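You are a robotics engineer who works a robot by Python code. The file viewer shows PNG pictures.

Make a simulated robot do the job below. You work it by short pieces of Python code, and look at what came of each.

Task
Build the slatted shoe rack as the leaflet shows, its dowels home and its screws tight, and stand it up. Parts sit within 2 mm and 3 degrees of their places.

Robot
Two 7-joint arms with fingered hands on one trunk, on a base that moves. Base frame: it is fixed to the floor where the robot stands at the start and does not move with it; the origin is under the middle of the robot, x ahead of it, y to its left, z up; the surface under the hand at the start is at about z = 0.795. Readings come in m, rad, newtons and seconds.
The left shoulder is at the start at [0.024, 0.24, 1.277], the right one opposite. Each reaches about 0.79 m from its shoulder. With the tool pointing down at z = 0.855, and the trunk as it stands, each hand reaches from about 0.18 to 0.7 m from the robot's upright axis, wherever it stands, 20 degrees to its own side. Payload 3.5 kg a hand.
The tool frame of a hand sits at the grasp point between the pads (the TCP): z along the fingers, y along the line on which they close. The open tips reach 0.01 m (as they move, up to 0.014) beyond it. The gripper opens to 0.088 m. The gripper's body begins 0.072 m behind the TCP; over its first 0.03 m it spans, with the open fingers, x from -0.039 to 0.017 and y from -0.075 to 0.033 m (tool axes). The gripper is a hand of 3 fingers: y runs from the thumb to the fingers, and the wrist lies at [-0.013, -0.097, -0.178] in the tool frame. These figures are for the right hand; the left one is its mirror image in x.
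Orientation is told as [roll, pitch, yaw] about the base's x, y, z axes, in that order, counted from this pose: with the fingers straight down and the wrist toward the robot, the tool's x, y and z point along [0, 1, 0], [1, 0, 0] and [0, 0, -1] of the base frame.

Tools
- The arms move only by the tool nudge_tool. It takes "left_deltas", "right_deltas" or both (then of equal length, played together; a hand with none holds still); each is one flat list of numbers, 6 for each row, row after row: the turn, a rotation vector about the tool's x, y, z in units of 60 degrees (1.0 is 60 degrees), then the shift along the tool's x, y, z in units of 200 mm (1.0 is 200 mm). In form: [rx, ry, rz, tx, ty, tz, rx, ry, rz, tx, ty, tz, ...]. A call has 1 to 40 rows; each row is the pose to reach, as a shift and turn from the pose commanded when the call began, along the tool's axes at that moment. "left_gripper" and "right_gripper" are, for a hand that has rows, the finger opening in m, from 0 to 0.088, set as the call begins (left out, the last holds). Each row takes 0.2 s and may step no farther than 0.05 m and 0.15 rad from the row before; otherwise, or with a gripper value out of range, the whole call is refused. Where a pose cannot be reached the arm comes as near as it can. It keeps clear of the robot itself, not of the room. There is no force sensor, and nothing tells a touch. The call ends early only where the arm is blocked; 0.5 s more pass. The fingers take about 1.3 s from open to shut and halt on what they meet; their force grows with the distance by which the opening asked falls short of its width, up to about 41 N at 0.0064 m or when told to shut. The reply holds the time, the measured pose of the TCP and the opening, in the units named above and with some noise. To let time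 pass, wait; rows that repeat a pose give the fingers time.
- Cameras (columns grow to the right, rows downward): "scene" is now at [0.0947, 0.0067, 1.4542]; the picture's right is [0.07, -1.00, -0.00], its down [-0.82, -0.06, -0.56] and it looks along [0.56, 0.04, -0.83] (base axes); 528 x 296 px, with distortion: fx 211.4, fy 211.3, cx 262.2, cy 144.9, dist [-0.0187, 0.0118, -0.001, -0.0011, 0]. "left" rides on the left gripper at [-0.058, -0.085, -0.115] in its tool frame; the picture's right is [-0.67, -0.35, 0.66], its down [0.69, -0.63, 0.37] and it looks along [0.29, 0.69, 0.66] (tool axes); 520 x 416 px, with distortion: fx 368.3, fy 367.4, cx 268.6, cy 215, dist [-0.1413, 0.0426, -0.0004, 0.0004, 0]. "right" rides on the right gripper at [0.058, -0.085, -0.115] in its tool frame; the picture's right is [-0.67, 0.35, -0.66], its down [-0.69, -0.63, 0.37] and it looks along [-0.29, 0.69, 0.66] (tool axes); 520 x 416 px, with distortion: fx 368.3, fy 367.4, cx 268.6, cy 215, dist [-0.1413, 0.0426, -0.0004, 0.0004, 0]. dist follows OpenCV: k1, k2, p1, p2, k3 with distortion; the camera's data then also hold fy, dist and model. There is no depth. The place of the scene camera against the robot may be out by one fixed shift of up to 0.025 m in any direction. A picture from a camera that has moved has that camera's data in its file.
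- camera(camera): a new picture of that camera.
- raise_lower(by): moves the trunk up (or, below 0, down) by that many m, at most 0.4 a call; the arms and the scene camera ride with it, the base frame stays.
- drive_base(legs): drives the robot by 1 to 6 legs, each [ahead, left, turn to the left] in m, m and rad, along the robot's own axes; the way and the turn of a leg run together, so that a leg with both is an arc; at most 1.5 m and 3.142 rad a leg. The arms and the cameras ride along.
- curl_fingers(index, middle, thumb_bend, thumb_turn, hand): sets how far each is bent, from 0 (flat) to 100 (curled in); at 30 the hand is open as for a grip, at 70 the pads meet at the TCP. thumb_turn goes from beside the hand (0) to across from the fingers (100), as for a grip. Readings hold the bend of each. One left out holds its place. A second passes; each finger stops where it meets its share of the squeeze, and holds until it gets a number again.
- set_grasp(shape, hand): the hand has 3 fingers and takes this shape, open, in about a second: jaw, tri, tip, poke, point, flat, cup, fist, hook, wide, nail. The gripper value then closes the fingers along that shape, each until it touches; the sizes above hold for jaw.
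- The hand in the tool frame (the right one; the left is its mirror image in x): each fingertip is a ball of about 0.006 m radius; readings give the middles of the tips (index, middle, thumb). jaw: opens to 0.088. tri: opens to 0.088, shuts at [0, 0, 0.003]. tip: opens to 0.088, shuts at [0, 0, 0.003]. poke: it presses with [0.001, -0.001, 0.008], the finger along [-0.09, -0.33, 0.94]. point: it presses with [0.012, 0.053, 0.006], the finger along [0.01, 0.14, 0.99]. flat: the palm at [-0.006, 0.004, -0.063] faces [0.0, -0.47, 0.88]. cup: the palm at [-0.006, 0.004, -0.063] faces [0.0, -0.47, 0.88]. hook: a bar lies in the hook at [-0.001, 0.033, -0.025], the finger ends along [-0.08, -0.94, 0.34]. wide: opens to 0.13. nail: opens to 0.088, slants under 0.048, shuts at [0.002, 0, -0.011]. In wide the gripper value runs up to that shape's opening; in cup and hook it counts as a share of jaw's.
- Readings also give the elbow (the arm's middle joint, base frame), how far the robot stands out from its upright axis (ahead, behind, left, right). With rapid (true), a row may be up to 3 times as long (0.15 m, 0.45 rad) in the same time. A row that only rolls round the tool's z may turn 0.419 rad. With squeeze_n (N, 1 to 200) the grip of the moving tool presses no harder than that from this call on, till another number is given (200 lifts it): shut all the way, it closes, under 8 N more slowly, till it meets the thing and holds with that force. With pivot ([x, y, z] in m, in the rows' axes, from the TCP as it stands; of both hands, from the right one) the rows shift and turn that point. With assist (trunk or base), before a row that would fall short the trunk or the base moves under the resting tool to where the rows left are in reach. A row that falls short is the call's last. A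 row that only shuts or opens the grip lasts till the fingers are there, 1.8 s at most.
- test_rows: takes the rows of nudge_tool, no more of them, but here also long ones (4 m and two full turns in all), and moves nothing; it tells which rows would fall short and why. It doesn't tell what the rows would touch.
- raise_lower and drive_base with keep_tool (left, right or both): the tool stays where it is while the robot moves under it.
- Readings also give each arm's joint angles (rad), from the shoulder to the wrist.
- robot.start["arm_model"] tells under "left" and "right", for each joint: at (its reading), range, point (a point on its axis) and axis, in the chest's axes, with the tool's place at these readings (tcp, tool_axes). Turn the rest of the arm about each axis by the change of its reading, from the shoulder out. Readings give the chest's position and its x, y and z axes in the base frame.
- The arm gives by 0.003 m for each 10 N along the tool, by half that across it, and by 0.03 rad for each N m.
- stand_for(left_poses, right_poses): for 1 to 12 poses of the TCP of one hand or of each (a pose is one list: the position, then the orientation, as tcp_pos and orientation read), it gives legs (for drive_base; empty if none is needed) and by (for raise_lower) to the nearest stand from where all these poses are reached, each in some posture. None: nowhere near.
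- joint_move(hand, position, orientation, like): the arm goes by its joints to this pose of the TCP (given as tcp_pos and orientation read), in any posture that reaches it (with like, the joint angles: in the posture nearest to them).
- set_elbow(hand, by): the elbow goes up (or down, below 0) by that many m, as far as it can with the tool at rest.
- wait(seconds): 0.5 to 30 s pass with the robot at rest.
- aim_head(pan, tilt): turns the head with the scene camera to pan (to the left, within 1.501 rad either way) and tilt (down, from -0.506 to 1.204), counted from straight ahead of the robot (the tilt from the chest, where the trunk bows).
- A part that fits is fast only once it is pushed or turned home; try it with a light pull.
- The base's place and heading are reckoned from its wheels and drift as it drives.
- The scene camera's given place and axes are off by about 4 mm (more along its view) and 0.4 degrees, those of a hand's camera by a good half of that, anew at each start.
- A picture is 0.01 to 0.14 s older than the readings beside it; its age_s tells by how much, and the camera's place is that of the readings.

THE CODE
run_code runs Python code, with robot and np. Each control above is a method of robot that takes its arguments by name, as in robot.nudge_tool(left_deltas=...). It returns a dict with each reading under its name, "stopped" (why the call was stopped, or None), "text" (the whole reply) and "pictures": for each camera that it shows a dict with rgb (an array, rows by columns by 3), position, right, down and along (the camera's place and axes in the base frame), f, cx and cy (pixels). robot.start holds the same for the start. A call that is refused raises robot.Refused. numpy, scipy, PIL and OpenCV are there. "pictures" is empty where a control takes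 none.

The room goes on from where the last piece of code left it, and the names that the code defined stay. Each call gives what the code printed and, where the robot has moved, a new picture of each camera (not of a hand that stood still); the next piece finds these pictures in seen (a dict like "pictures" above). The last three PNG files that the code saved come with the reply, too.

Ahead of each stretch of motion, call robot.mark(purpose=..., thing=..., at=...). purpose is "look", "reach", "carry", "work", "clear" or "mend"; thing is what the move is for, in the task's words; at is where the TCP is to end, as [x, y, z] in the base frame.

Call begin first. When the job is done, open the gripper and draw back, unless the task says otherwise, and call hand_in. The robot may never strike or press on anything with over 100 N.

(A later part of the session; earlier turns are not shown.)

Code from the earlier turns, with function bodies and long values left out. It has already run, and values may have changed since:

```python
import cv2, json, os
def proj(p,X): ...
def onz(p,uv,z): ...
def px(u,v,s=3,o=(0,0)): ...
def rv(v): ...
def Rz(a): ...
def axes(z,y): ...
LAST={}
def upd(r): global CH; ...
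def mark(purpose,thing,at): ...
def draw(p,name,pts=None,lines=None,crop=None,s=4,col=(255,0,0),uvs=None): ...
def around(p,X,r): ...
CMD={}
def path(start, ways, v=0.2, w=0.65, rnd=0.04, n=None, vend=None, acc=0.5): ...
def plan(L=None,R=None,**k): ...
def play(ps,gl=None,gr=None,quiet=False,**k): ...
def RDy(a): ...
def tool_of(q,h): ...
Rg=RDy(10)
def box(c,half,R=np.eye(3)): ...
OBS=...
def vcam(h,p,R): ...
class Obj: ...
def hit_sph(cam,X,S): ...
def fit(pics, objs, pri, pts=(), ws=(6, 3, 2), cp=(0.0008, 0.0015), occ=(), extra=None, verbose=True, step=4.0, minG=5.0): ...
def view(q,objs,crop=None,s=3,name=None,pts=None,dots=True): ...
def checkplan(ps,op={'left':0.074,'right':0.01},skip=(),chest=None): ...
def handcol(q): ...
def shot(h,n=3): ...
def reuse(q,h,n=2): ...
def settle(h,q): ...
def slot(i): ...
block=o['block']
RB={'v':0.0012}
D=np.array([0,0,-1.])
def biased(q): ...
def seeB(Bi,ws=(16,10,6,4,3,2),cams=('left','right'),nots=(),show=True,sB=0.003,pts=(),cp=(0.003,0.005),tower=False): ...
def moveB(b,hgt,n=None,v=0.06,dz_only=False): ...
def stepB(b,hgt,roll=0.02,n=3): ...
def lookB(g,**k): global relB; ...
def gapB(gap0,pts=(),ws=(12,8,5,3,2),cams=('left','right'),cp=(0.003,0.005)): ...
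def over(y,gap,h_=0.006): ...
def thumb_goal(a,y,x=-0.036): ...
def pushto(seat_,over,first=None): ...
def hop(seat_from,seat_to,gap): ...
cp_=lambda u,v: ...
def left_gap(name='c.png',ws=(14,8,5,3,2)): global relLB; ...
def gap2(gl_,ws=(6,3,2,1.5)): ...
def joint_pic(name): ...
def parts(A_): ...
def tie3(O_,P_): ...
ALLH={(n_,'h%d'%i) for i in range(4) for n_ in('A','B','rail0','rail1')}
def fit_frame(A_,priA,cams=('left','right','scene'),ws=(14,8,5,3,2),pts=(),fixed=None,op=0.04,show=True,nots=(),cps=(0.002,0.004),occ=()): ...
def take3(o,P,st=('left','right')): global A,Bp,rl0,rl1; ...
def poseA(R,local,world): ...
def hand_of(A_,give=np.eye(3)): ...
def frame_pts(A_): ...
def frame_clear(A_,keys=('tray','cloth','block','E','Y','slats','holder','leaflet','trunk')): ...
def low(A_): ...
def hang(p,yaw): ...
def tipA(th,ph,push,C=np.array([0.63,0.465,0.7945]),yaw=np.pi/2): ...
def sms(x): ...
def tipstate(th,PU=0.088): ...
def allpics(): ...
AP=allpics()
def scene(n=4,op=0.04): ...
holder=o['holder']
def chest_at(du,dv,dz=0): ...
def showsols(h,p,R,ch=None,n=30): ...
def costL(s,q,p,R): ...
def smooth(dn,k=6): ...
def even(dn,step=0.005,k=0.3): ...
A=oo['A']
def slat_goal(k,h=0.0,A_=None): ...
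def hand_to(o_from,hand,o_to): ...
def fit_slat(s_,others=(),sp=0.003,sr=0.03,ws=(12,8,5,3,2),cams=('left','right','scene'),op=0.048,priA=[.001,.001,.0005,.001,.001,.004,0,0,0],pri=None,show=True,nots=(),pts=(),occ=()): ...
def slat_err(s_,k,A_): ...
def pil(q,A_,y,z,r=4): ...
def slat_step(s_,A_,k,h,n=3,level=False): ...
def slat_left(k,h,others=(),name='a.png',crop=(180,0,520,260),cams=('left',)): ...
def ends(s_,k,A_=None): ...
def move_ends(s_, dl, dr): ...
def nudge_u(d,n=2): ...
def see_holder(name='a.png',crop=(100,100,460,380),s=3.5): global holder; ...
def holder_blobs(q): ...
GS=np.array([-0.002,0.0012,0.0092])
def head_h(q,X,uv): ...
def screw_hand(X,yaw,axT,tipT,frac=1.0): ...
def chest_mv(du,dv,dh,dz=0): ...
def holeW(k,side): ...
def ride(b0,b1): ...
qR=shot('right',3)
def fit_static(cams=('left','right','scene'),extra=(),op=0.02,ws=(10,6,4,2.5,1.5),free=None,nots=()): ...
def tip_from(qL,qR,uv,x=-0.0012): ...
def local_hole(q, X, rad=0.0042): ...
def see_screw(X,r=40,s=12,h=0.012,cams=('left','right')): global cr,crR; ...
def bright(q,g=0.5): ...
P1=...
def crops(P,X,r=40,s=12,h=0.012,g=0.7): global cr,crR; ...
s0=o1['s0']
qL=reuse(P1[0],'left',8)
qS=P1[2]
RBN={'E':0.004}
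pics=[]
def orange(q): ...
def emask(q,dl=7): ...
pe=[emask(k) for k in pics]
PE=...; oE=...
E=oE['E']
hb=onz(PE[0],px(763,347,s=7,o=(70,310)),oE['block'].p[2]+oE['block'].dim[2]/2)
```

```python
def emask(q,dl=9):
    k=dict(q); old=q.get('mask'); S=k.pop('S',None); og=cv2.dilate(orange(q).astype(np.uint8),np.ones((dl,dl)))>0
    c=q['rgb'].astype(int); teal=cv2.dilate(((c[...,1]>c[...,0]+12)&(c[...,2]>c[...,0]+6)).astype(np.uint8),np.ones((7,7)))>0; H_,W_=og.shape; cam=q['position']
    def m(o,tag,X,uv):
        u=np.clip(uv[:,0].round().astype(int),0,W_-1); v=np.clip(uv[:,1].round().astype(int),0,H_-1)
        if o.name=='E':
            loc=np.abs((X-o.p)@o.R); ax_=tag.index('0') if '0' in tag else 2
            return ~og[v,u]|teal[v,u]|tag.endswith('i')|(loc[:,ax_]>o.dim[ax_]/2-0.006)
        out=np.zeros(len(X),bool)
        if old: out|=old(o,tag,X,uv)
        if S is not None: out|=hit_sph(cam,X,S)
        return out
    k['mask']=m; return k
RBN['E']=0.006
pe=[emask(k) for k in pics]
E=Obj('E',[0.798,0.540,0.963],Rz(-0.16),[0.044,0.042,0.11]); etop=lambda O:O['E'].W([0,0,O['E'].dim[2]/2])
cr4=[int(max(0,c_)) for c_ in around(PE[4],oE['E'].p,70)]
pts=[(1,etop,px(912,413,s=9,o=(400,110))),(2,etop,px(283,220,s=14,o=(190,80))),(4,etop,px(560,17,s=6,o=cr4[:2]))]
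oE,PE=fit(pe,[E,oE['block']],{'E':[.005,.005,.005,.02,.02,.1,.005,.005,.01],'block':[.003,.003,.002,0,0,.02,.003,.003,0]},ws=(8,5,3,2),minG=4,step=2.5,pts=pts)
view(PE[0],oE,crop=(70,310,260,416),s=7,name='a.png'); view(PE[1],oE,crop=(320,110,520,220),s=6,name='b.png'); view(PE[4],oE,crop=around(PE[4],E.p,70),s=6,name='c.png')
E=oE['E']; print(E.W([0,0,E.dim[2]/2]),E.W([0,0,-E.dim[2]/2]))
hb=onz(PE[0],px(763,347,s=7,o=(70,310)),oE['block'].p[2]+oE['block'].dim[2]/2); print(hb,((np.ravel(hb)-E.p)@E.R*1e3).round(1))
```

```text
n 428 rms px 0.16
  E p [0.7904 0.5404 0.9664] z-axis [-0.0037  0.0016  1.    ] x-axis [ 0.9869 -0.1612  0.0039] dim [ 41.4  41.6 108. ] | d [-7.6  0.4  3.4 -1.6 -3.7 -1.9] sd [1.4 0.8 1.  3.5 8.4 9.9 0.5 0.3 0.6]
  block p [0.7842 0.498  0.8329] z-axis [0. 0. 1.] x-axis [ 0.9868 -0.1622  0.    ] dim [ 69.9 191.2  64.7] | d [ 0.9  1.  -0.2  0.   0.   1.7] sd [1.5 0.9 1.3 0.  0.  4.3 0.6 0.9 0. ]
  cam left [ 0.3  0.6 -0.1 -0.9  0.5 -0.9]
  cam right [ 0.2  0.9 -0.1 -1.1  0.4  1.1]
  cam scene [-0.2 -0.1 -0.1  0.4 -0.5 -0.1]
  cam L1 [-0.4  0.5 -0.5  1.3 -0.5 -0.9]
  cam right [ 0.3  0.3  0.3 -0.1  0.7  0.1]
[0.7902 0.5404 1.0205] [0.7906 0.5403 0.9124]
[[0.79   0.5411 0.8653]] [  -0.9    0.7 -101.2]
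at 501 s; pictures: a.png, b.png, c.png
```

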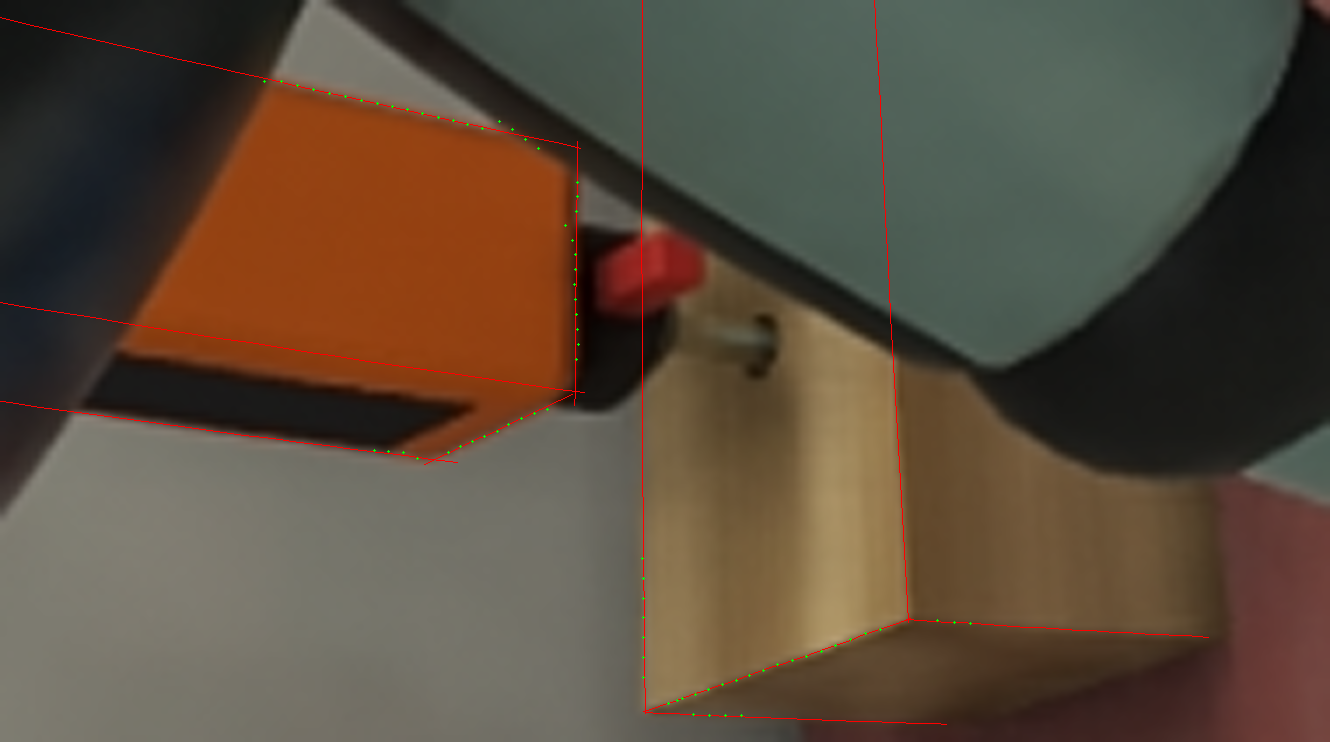

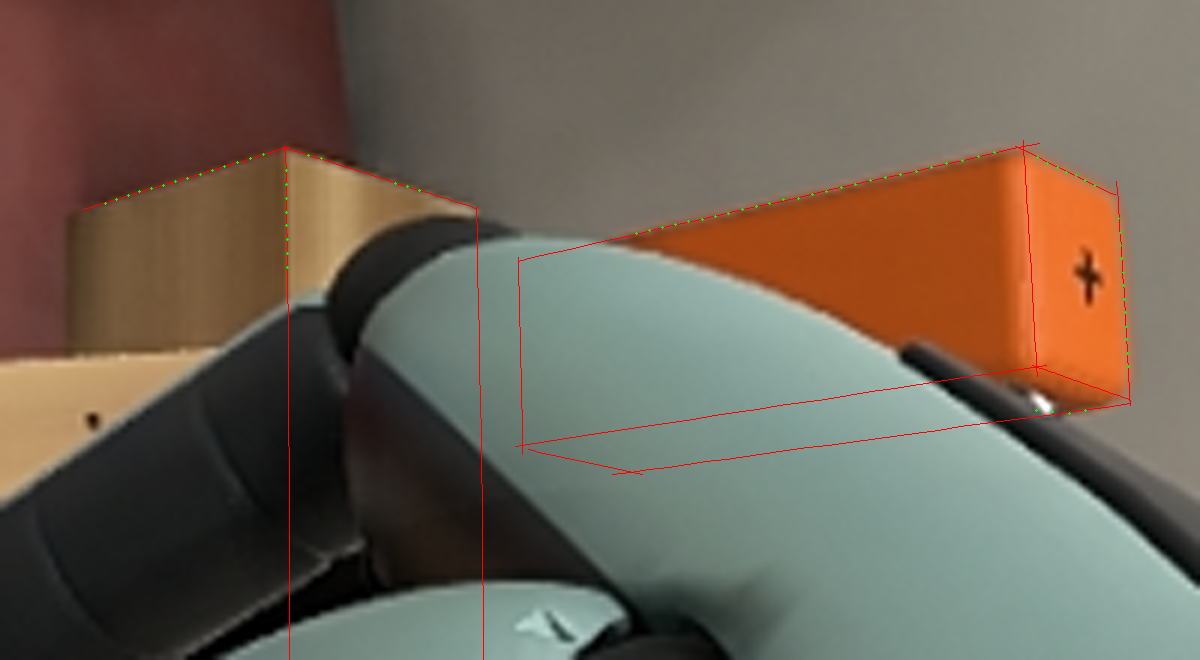

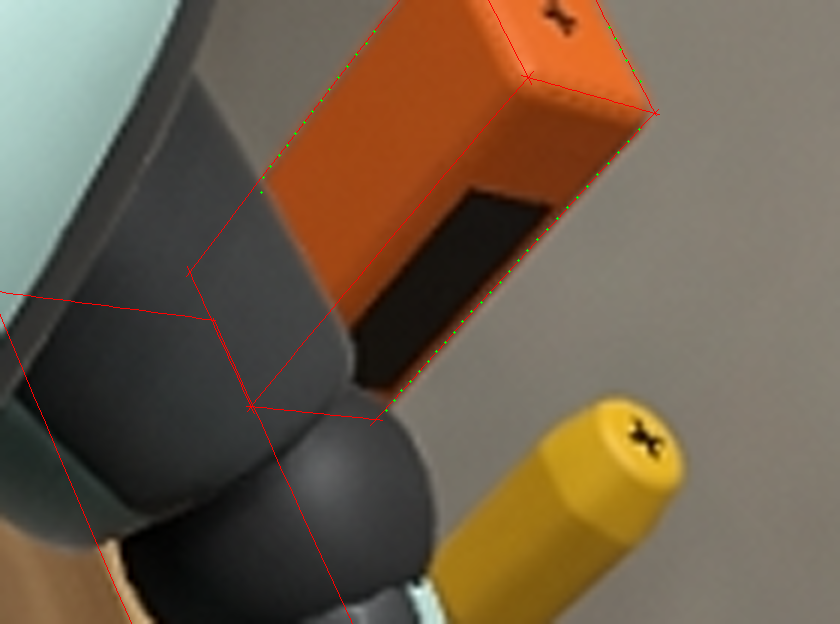

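```python
block=oE['block']; E0=E.copy(); OBS['E']=box(E.p-[0,0,0.02],[0.021,0.021,0.075],E.R); OBS['block']=block.box(); OBS['Y']=box([0.777,0.455,0.93],[0.014,0.014,0.062])
OBS['s0']=s0.box(); OBS['scr']=box(holeW(0,'L')+[0.002,0.002,0.008],[0.005,0.005,0.009])
RE=axes(D,Rz(-0.162)[:,0]); gE=E.W([0,0,E.dim[2]/2])-[0,0,0.038]-RE@np.array([0.0015,-0.002,0])
print(gE,proj(vcam('left',np.zeros(3),np.eye(3)),[[0,0,0],[0,0,0.07],[0,0,0.14],[0,0,0.17]]).round())
pl,Rl=CMD['left']; p0,R0=CMD['right']; tg=slot(9)-Rg@GS+[0,0,0.022]
WL=[(np.array([0.66,0.62,1.07]),RDy(-45)),(gE+[-0.005,0,0.085],RE),(gE+[0,0,0.055],RE)]
WR=[(p0+[0,0,0.045],R0),(np.array([0.50,0.30,1.06]),RDy(25)),(np.array([0.59,0.11,1.0]),Rg),(tg+[0,0,0.04],Rg),(tg,Rg)]
ps=plan(L=WL,R=WR,v=0.24,rnd=0.05); checkplan(ps,op={'left':0.075,'right':0.02})
```

```text
[0.7919 0.5386 0.9825] [[284. 284.]
 [364. 314.]
 [411. 332.]
 [426. 337.]]
left ik err 0.0001 max dq [0.05 0.08 0.04 0.12 0.09 0.04 0.13] end [ 1.2   0.57 -0.94  1.05  1.23 -1.23  0.88] [(43, 'ot'), (54, 'ot'), (84, 'ot'), (87, 'A'), (87, 'tr'), (86, 'tr'), (84, 'tr'), (82, 'tr'), (73, 'E'), (55, 'E'), (41, 'E'), (37, 'E'), (37, 'E'), (37, 'E'), (33, 'E'), (22, 'E'), (18, 'E')]
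right ik err 0.0002 max dq [0.08 0.18 0.03 0.18 0.11 0.12 0.09] end [ 0.89  1.09 -1.46  1.49  0.79 -0.53  1.17] [(-2, 'sc'), (17, 'sc'), (36, 'sc'), (53, 'tr'), (60, 's0'), (66, 's0'), (69, 's0'), (64, 's0'), (56, 's0'), (54, 'B'), (67, 'B'), (89, 'B'), (100, 'tr'), (79, 'ho'), (41, 'ho'), (15, 'ho'), (7, 'ho')]
every row is in reach
at 501 s; pictures: scene
```

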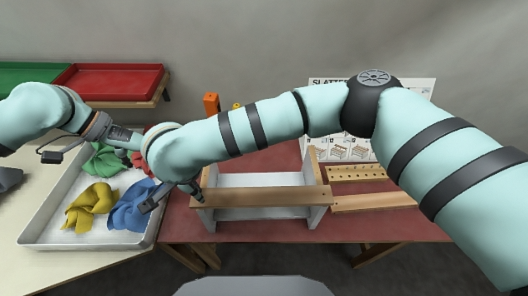

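```python
mark('reach','second screw (right hand) and electric screwdriver (left hand)',slot(9)-Rg@GS)
play(ps,gl=0.075,gr=0.02)
holder.holes=[([-0.015,0.09-0.03*i,0],[0,0,1],0.0045) for i in range(7)]+[([0.015,0.09,0],[0,0,1],0.0045)]
qH=see_holder(name='b.png',crop=(130,180,400,400),s=4)
qL=shot('left',4); qL['cp']=(0.003,0.005); qS=scene(4,0.05); qS['not']=ALLH; qL['not']=ALLH
oE,PE=fit([emask(qL),emask(qS)],[E,block,s0]+list(parts(A).values()),{'E':[.002,.002,.002,.005,.005,.02,.001,.001,.001],'block':[.001,.001,.001,0,0,.003,0,0,0]},ws=(10,6,4,2),minG=4,step=2.5)
view(PE[0],oE,s=2,name='a.png'); view(PE[1],oE,s=3,name='c.png',dots=False)
```

```text
left n 17 at [0.7964 0.5415 1.0392] err mm [4.5 2.9 1.7] rot [-0.007 -0.006 -0.006] grip 0.0751 q [ 1.19  0.59 -0.92  1.07  1.24 -1.22  0.87]
right n 17 at [0.6373 0.0787 0.853 ] err mm [0.4 2.3 0.3] rot [-0.005  0.006 -0.002] grip 0.0207 q [ 0.87  1.09 -1.42  1.52  0.8  -0.58  1.16]
["left joints allow a turn about the tool's z of: [0.873, -1.047]", "right joints allow a turn about the tool's z of: [2.269, -0.175]"]
holder moved [-0.2 -0.2  0. ]
right true-cmd mm [-2.6  0.5 -1.8] mrad [-5.4 16.9  0.7]
n 802 rms px 0.34
  E p [0.791  0.5407 0.9661] z-axis [-0.0049 -0.0067  1.    ] x-axis [ 0.9876 -0.1567  0.0038] dim [ 41.1  41.1 107.6] | d [ 0.7  0.4 -0.3  8.2 -1.2  4.5] sd [0.8 0.5 1.1 3.1 4.4 6.8 0.4 0.3 0.8]
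  block p [0.7845 0.4973 0.8332] z-axis [0. 0. 1.] x-axis [ 0.9868 -0.1618  0.    ] dim [ 69.9 191.2  64.7] | d [ 0.2 -0.7  0.3  0.   0.   0.4] sd [0.7 0.5 0.7 0.  0.  2.6 0.  0.  0. ]
  cam left [-0.   1.   2.4  0.3  4.3  1.2]
  cam scene [ 3.3  2.2 -0.8  2.8 -3.4 -3.7]
at 506 s; pictures: scene, right, left, b.png, a.png, c.png
```

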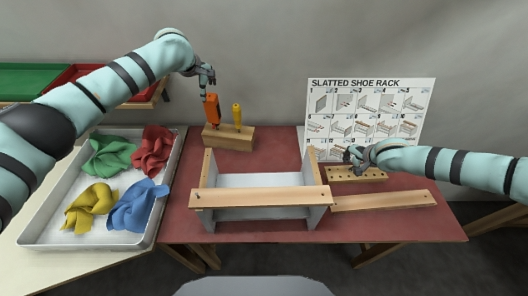

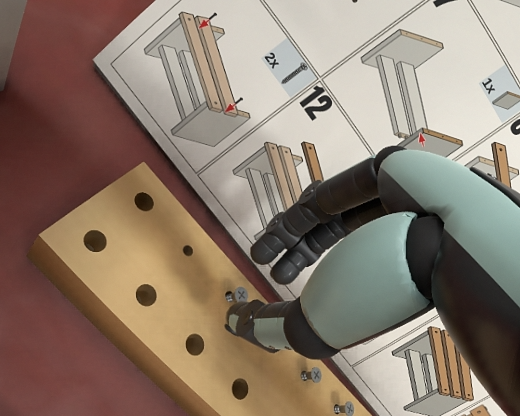

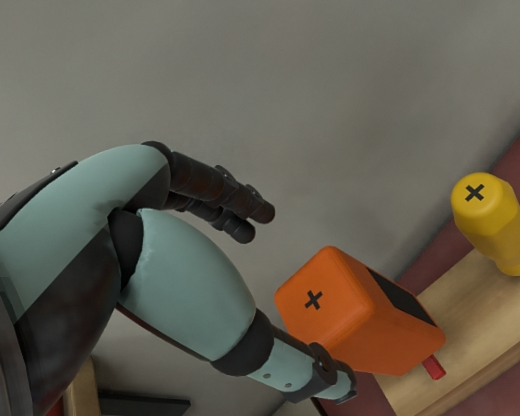

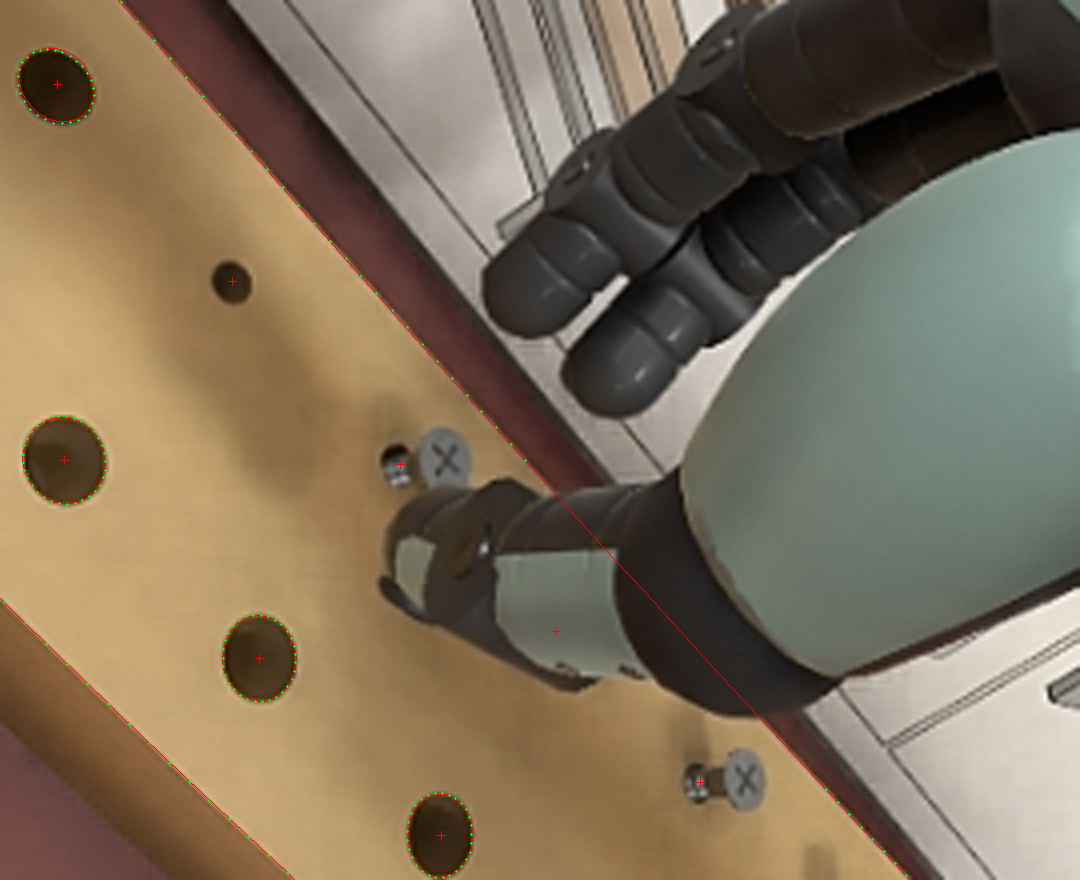

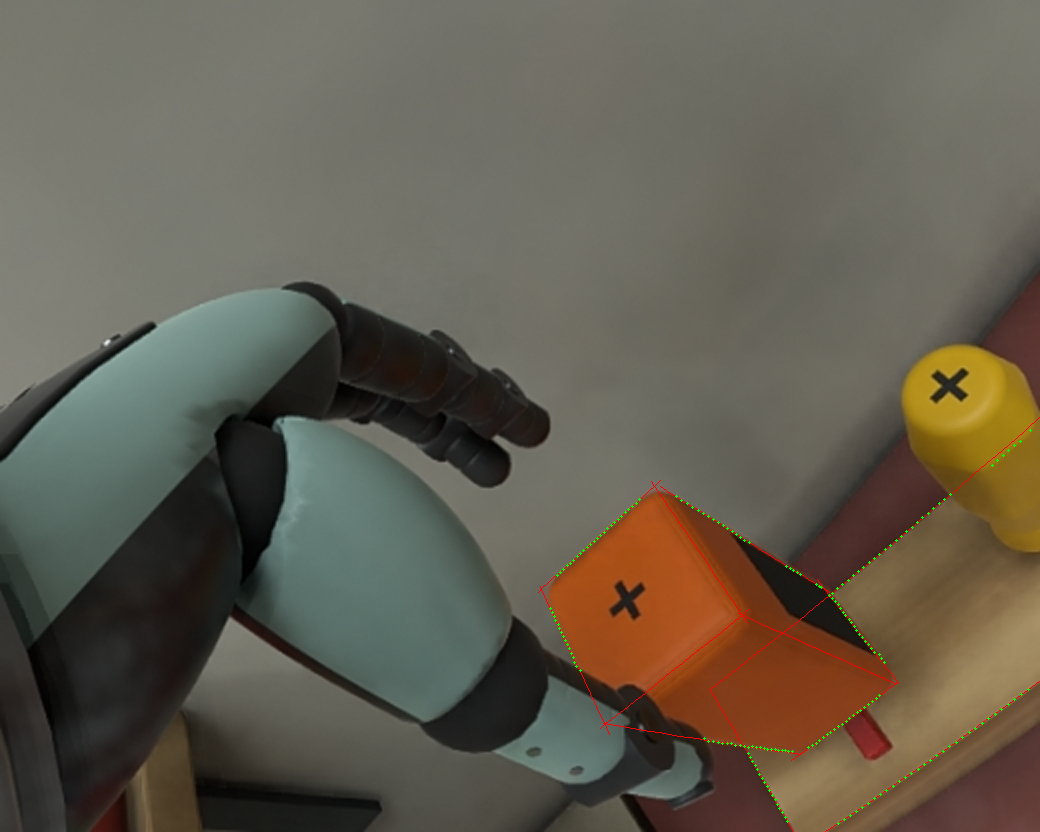

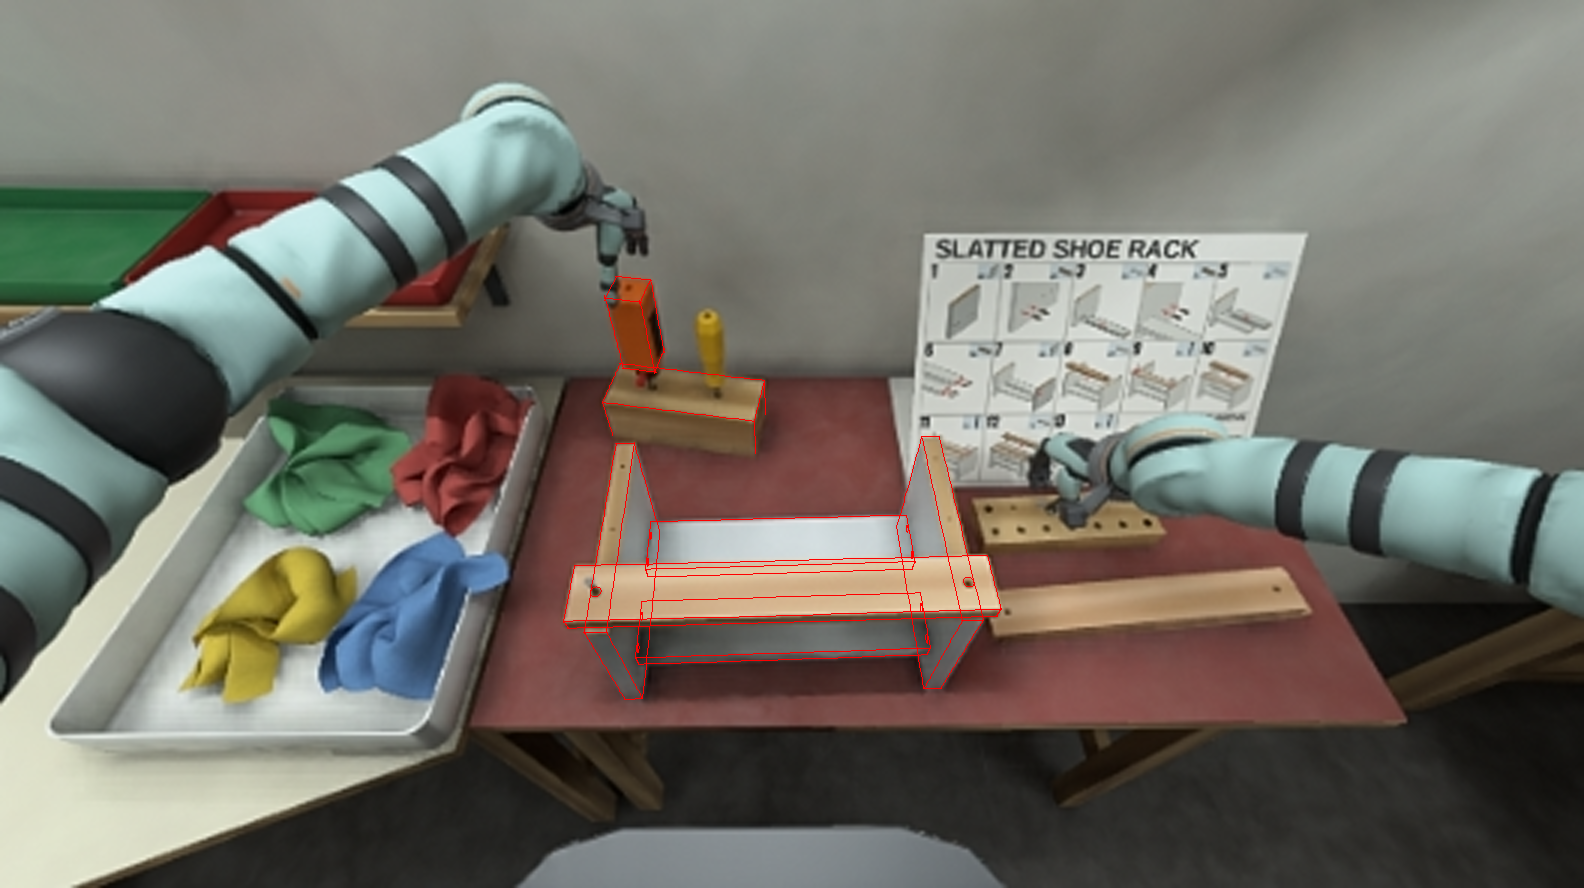

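```python
E=oE['E']; block=oE['block']; E0=E.copy(); settle('left',PE[0])
RE=axes(D,Rz(-0.160)[:,0]); gE=E.W([0,0,E.dim[2]/2-0.038])-RE@np.array([0.0015,-0.0015,0])
GS=np.array([-0.0022,0.0012,0.0112]); tg=slot(9)-Rg@GS
ps=plan(L=[(gE+[0,0,0.035],RE),(gE,RE)],R=[(tg+[0,0,0.01],Rg),(tg+[0,0,0.0005],Rg)],v=0.07,rnd=0.008)
play(ps,gl=0.062,gr=0.016)
qH=see_holder(name='b.png',crop=(200,220,330,350),s=7); print(((slot(9)-CMD['right'][0])@Rg*1e3).round(1),LAST['right_fingertips'])
def see_E(Ei,pri,objs,ws=(8,5,3,2),cams=('left','scene'),op=0.045,show=True,cp=(0.003,0.005),pts=()):
    qs=[]
    for c in cams:
        q=scene(4,op) if c=='scene' else shot(c,3)
        if c!='scene': q['cp']=cp
        q['not']=ALLH; qs.append(emask(q))
    o,P=fit(qs,[Ei]+objs,{'E':pri},ws=ws,minG=3,step=2.5,verbose=False,pts=pts)
    print(o['E'],((o['E'].p-Ei.p)*1e3).round(1),{q['cam']:((k['position']-q['position'])*1e3).round(1) for q,k in zip(qs,P)})
    for q in P:
        if q['cam']=='left':
            t=tool_of(q,'left'); print('in hand',((o['E'].p-t[0])@t[1]*1e3).round(1),'axis',(-o['E'].R[:,2]@t[1]*1e3).round(1))
    if show: view(P[0],o,s=2,name='a.png')
    return o,P
oE,PE=see_E(E,[.0005,.0005,.0005,.003,.003,.01,0,0,0],[block,s0]+list(parts(A).values()))
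```

```text
left true-cmd mm [ 3.2  2.  -0.8] mrad [-10.3  -2.9  -4.2]
left n 7 at [0.7922 0.5402 0.9846] err mm [-0.   1.3  2.7] rot [-0.006 -0.005  0.002] grip 0.0629 q [ 1.12  0.54 -0.95  1.    1.14 -1.11  0.85]
right n 7 at [0.6407 0.0789 0.8353] err mm [4.  2.5 2.1] rot [-0.005  0.006 -0.002] grip 0.0171 q [ 0.85  1.05 -1.42  1.46  0.78 -0.55  1.14]
["left joints allow a turn about the tool's z of: [0.698, -1.047]", "right joints allow a turn about the tool's z of: [2.269, -0.175]"]
holder moved [ 0.  -0.8  0. ]
right true-cmd mm [ 0.5 -0.6  1.9] mrad [-5.  15.3 -0.2]
[-2.3  0.8 13.6] [[0.0051, 0.0137, 0.003], [-0.0086, 0.0134, 0.0031], [-0.0003, -0.0138, 0.0019]]
E p [0.7911 0.5406 0.966 ] z-axis [-0.0056 -0.0099  0.9999] x-axis [ 0.9874 -0.1582  0.004 ] dim [ 41.1  41.1 107.6] [ 0.  -0.1 -0.1] {'left': array([ 0.6,  2.1, -1.2]), 'scene': array([-2.1, -3.1, -0.5])}
in hand [ 1.6 -0.5 16.2] axis [ 20.1   1.  999.8]
at 508 s; pictures: scene, right, left, b.png, a.png
```

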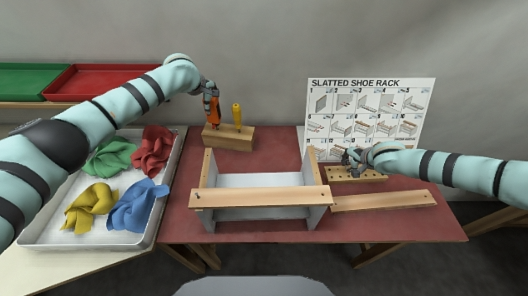

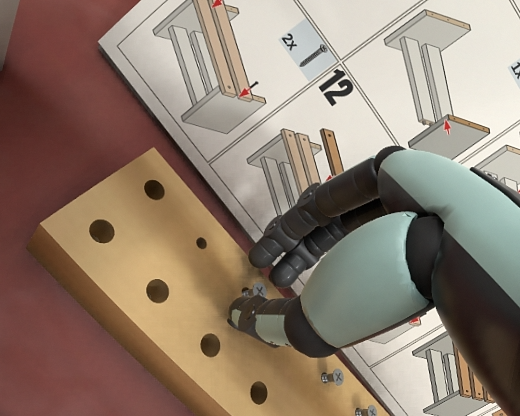

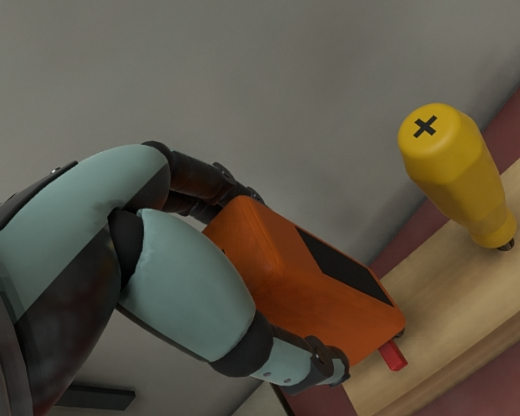

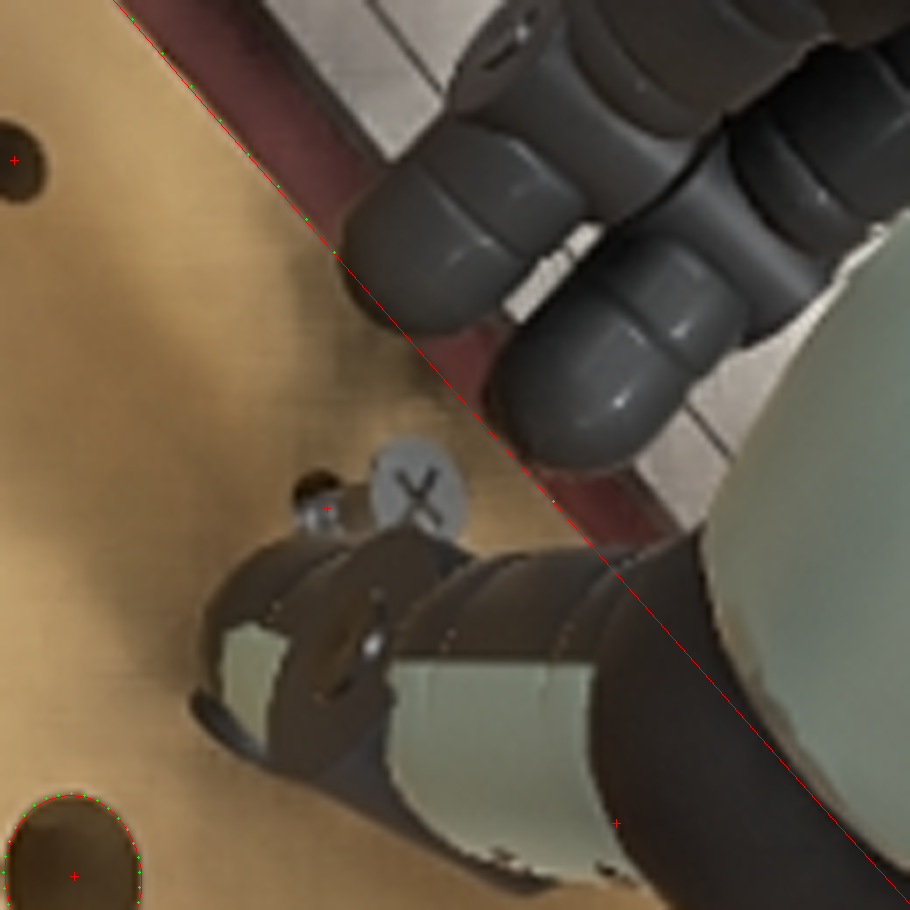

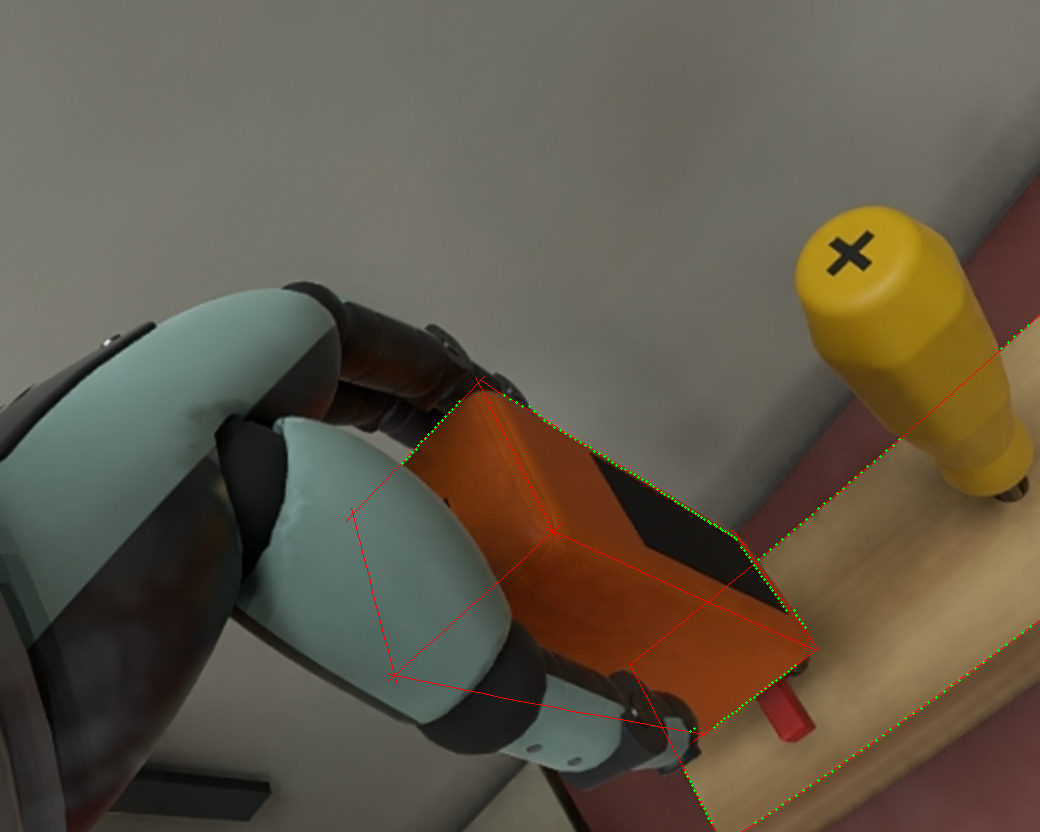

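```python
settle('left',PE[0])
r=play({'left':[CMD['left']]},gl=0.03,squeeze_n=30); print(r['left_fingertips'])
tg=slot(9)-Rg@GS
play({'right':path(CMD['right'],[(tg,Rg)],n=2)},quiet=True)
r=play({'right':[CMD['right']]},gr=0.0012,squeeze_n=4); print(r['right_fingertips'])
qH=see_holder(name='b.png',crop=(200,220,330,350),s=7); print(((slot(9)-CMD['right'][0])@Rg*1e3).round(1))
oE,PE=see_E(oE['E'],[.002,.002,.0005,.01,.01,.03,0,0,0],[block,s0]+list(parts(A).values()))
```

```text
left true-cmd mm [-0.9  0.2  0.3] mrad [-9.8 -1.4  0.6]
left n 1 at [0.7922 0.54   0.9847] err mm [0.9 0.9 2.5] rot [-0.006 -0.005  0.002] grip 0.0314 q [ 1.12  0.54 -0.95  1.    1.14 -1.11  0.85]
["left joints allow a turn about the tool's z of: [0.698, -1.047]"]
[[-0.0033, 0.0225, 0.0029], [0.0093, 0.0232, 0.0027], [0.0008, -0.0253, 0.0027]]
["right joints allow a turn about the tool's z of: [2.269, -0.175]"]
right n 1 at [0.6388 0.0781 0.8333] err mm [2.  2.5 0.6] rot [-0.005  0.006 -0.002] grip 0.0024 q [ 0.85  1.04 -1.42  1.45  0.77 -0.54  1.14]
["right joints allow a turn about the tool's z of: [2.269, -0.175]"]
[[0.0054, 0.0035, 0.0019], [-0.0088, 0.0059, 0.0022], [0.0006, -0.0041, 0.0021]]
holder moved [0.1 0.3 0. ]
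right true-cmd mm [-0.1  0.1 -0.8] mrad [-6.4 15.5  0. ]
[-2.1  1.5 10.4]
E p [0.7897 0.5406 0.966 ] z-axis [-0.0217 -0.0175  0.9996] x-axis [ 0.9826 -0.185   0.0181] dim [ 41.1  41.1 107.6] [-1.4 -0.   0.1] {'left': array([ 0.6,  1.1, -1.5]), 'scene': array([-2.3, -3.2, -0.6])}
in hand [ 2.  -2.1 16.2] axis [ 27.   14.4 999.5]
at 511 s; pictures: scene, right, left, b.png, a.png
```

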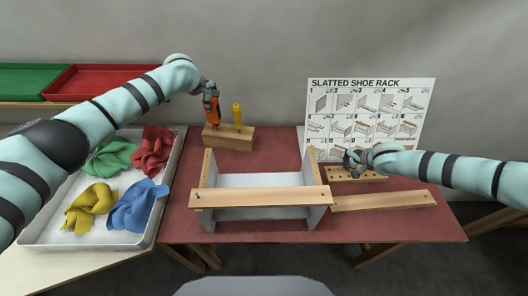

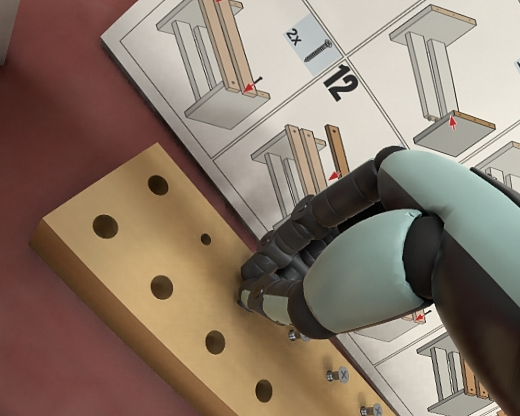

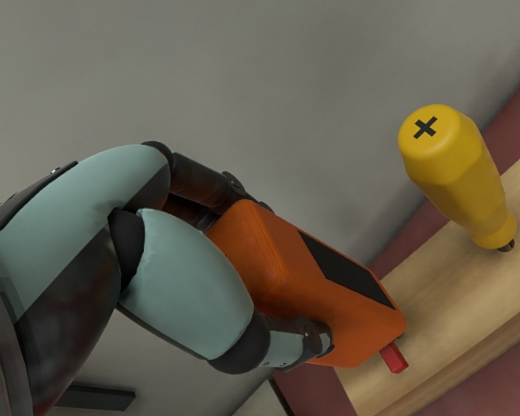

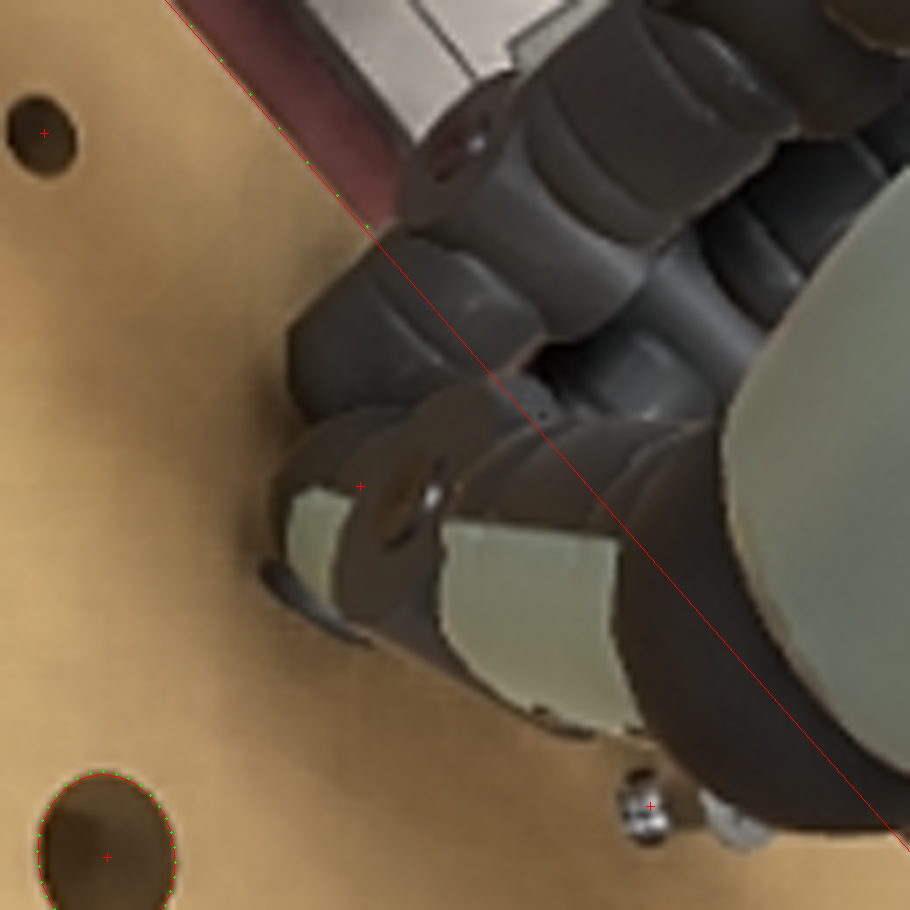

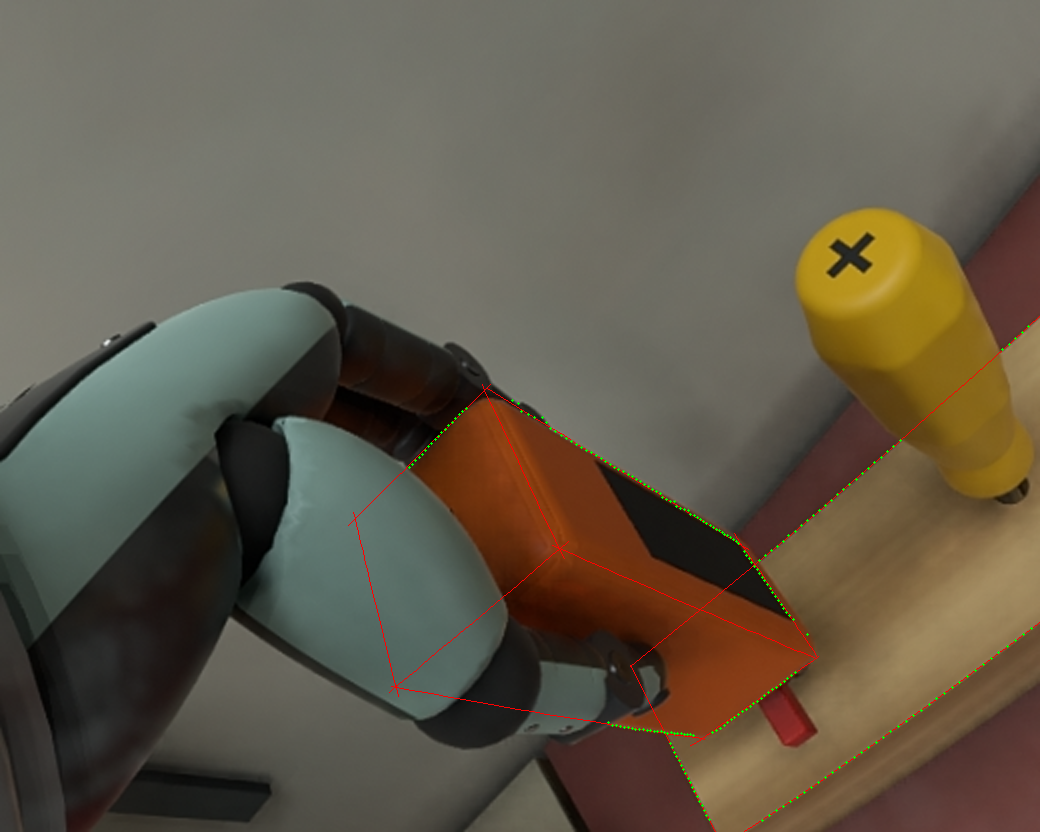

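```python
print(LAST['right_bend'])
r=upd(robot.curl_fingers(index=70,middle=70,thumb_bend=70,hand='right')); print(r['right_bend'],r['right_fingertips'],r['right_grip_width'])
qH=see_holder(name='b.png',crop=(200,220,330,350),s=7); print(((slot(9)-CMD['right'][0])@Rg*1e3).round(1))
```

```text
[71.0, 70.0, 72.0, 100.0]
[70.0, 70.0, 69.0, 100.0] [[0.0049, 0.006, 0.0035], [-0.0088, 0.0059, 0.0022], [-0.0003, -0.0089, 0.0025]] 0.0005
holder moved [ 0.5 -0.4  0. ]
right true-cmd mm [ 0.6 -0.3  0.4] mrad [-5.8 15.8 -0.7]
[-2.2  1.4 10.8]
at 513 s; pictures: scene, b.png
```

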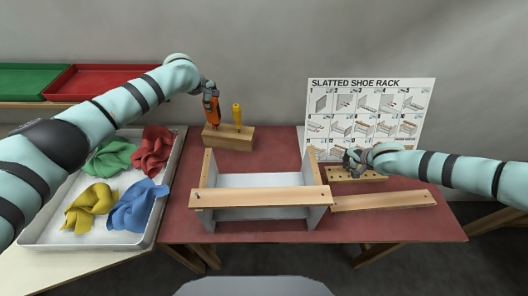

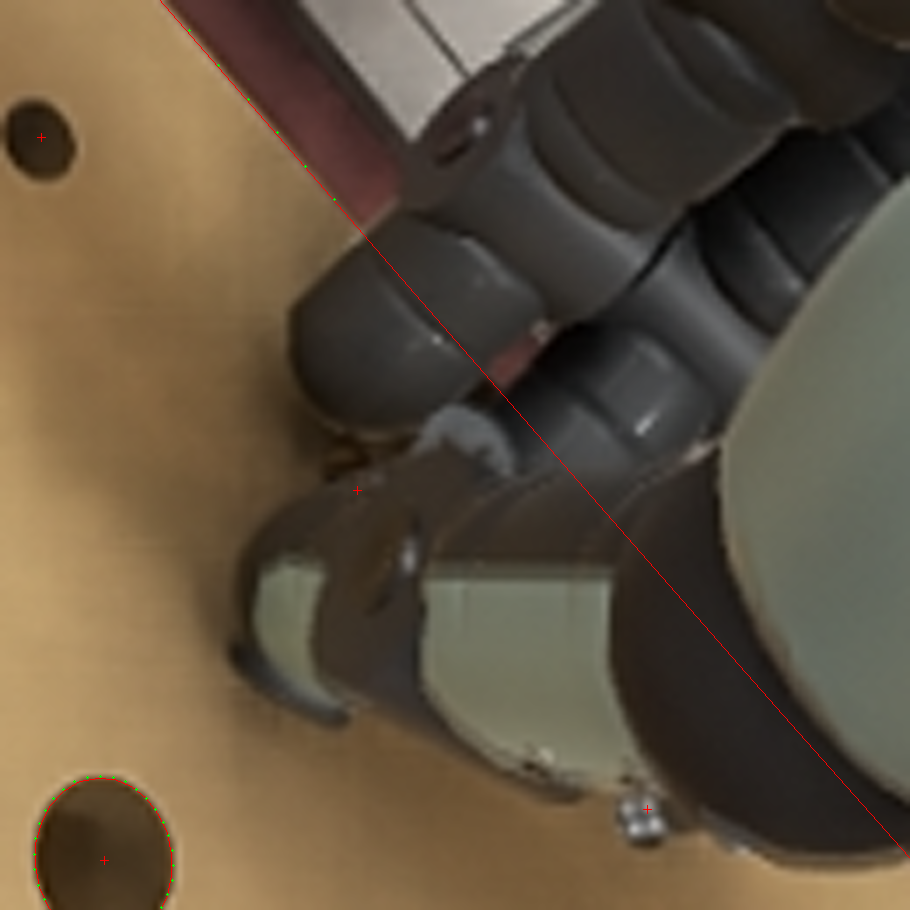

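```python
settle('left',PE[0]); E=oE['E']; HE=CMD['left']; HE0=(HE[0].copy(),HE[1].copy())
HR_=s0.W([0,-0.149,0.0069]); mark('carry','second screw (right hand) and electric screwdriver (left hand)',HR_+[0,0,0.02])
p0=CMD['right'][0]
ps=plan(L=[(HE[0]+[0,0,0.075],HE[1])],R=[(p0+[0,0,0.013],Rg)],v=0.08); r=play(ps); print(r['right_fingertips'],r['left_fingertips'])
qH=see_holder(name='b.png',crop=(190,230,320,360),s=7); print(((slot(9)-CMD['right'][0])@Rg*1e3).round(1))
Ei=E.copy(); Ei.p=E.p+[0,0,0.075]
oE,PE=see_E(Ei,[.003,.003,.002,.02,.02,.03,0,0,0],[block,s0]+list(parts(A).values()))
draw(PE[1],'c.png',crop=around(PE[1],Ei.p-[0,0,0.06],35),s=12)
```

```text
left true-cmd mm [ 0.2 -0.7  0.1] mrad [-6.9 -3.2  1.9]
left n 8 at [0.7913 0.5402 1.061 ] err mm [-0.2  1.8  3.7] rot [-0.006 -0.005  0.002] grip 0.0314 q [ 1.21  0.61 -0.89  1.12  1.26 -1.3   0.92]
right n 8 at [0.6389 0.0777 0.8455] err mm [1.6 2.3 0.2] rot [-0.005  0.007 -0.002] grip 0.0005 q [ 0.86  1.07 -1.42  1.49  0.8  -0.56  1.15]
["left joints allow a turn about the tool's z of: [0.873, -1.222]", "right joints allow a turn about the tool's z of: [1.92, -0.175]"]
[[0.0051, 0.0061, 0.0043], [-0.0088, 0.0059, 0.0022], [0.0001, -0.007, 0.0023]] [[-0.0048, 0.0209, 0.0028], [0.0091, 0.0219, 0.0043], [0.0003, -0.0281, 0.0026]]
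holder moved [ 0.2 -0.3  0. ]
right true-cmd mm [ 0.6 -0.4 -1.2] mrad [-5.5 16.4  0.3]
[-1.9  0.9 22.6]
E p [0.7888 0.5411 1.0408] z-axis [-0.0211  0.01    0.9997] x-axis [ 0.9874 -0.1566  0.0224] dim [ 41.1  41.1 107.6] [-0.9  0.5 -0.2] {'left': array([ 0.5,  1.4, -4.1]), 'scene': array([-2.1, -2.9, -0.7])}
in hand [ 1.1 -3.9 16.4] axis [  0.8  18.1 999.8]
at 515 s; pictures: scene, right, left, b.png, a.png, c.png
```

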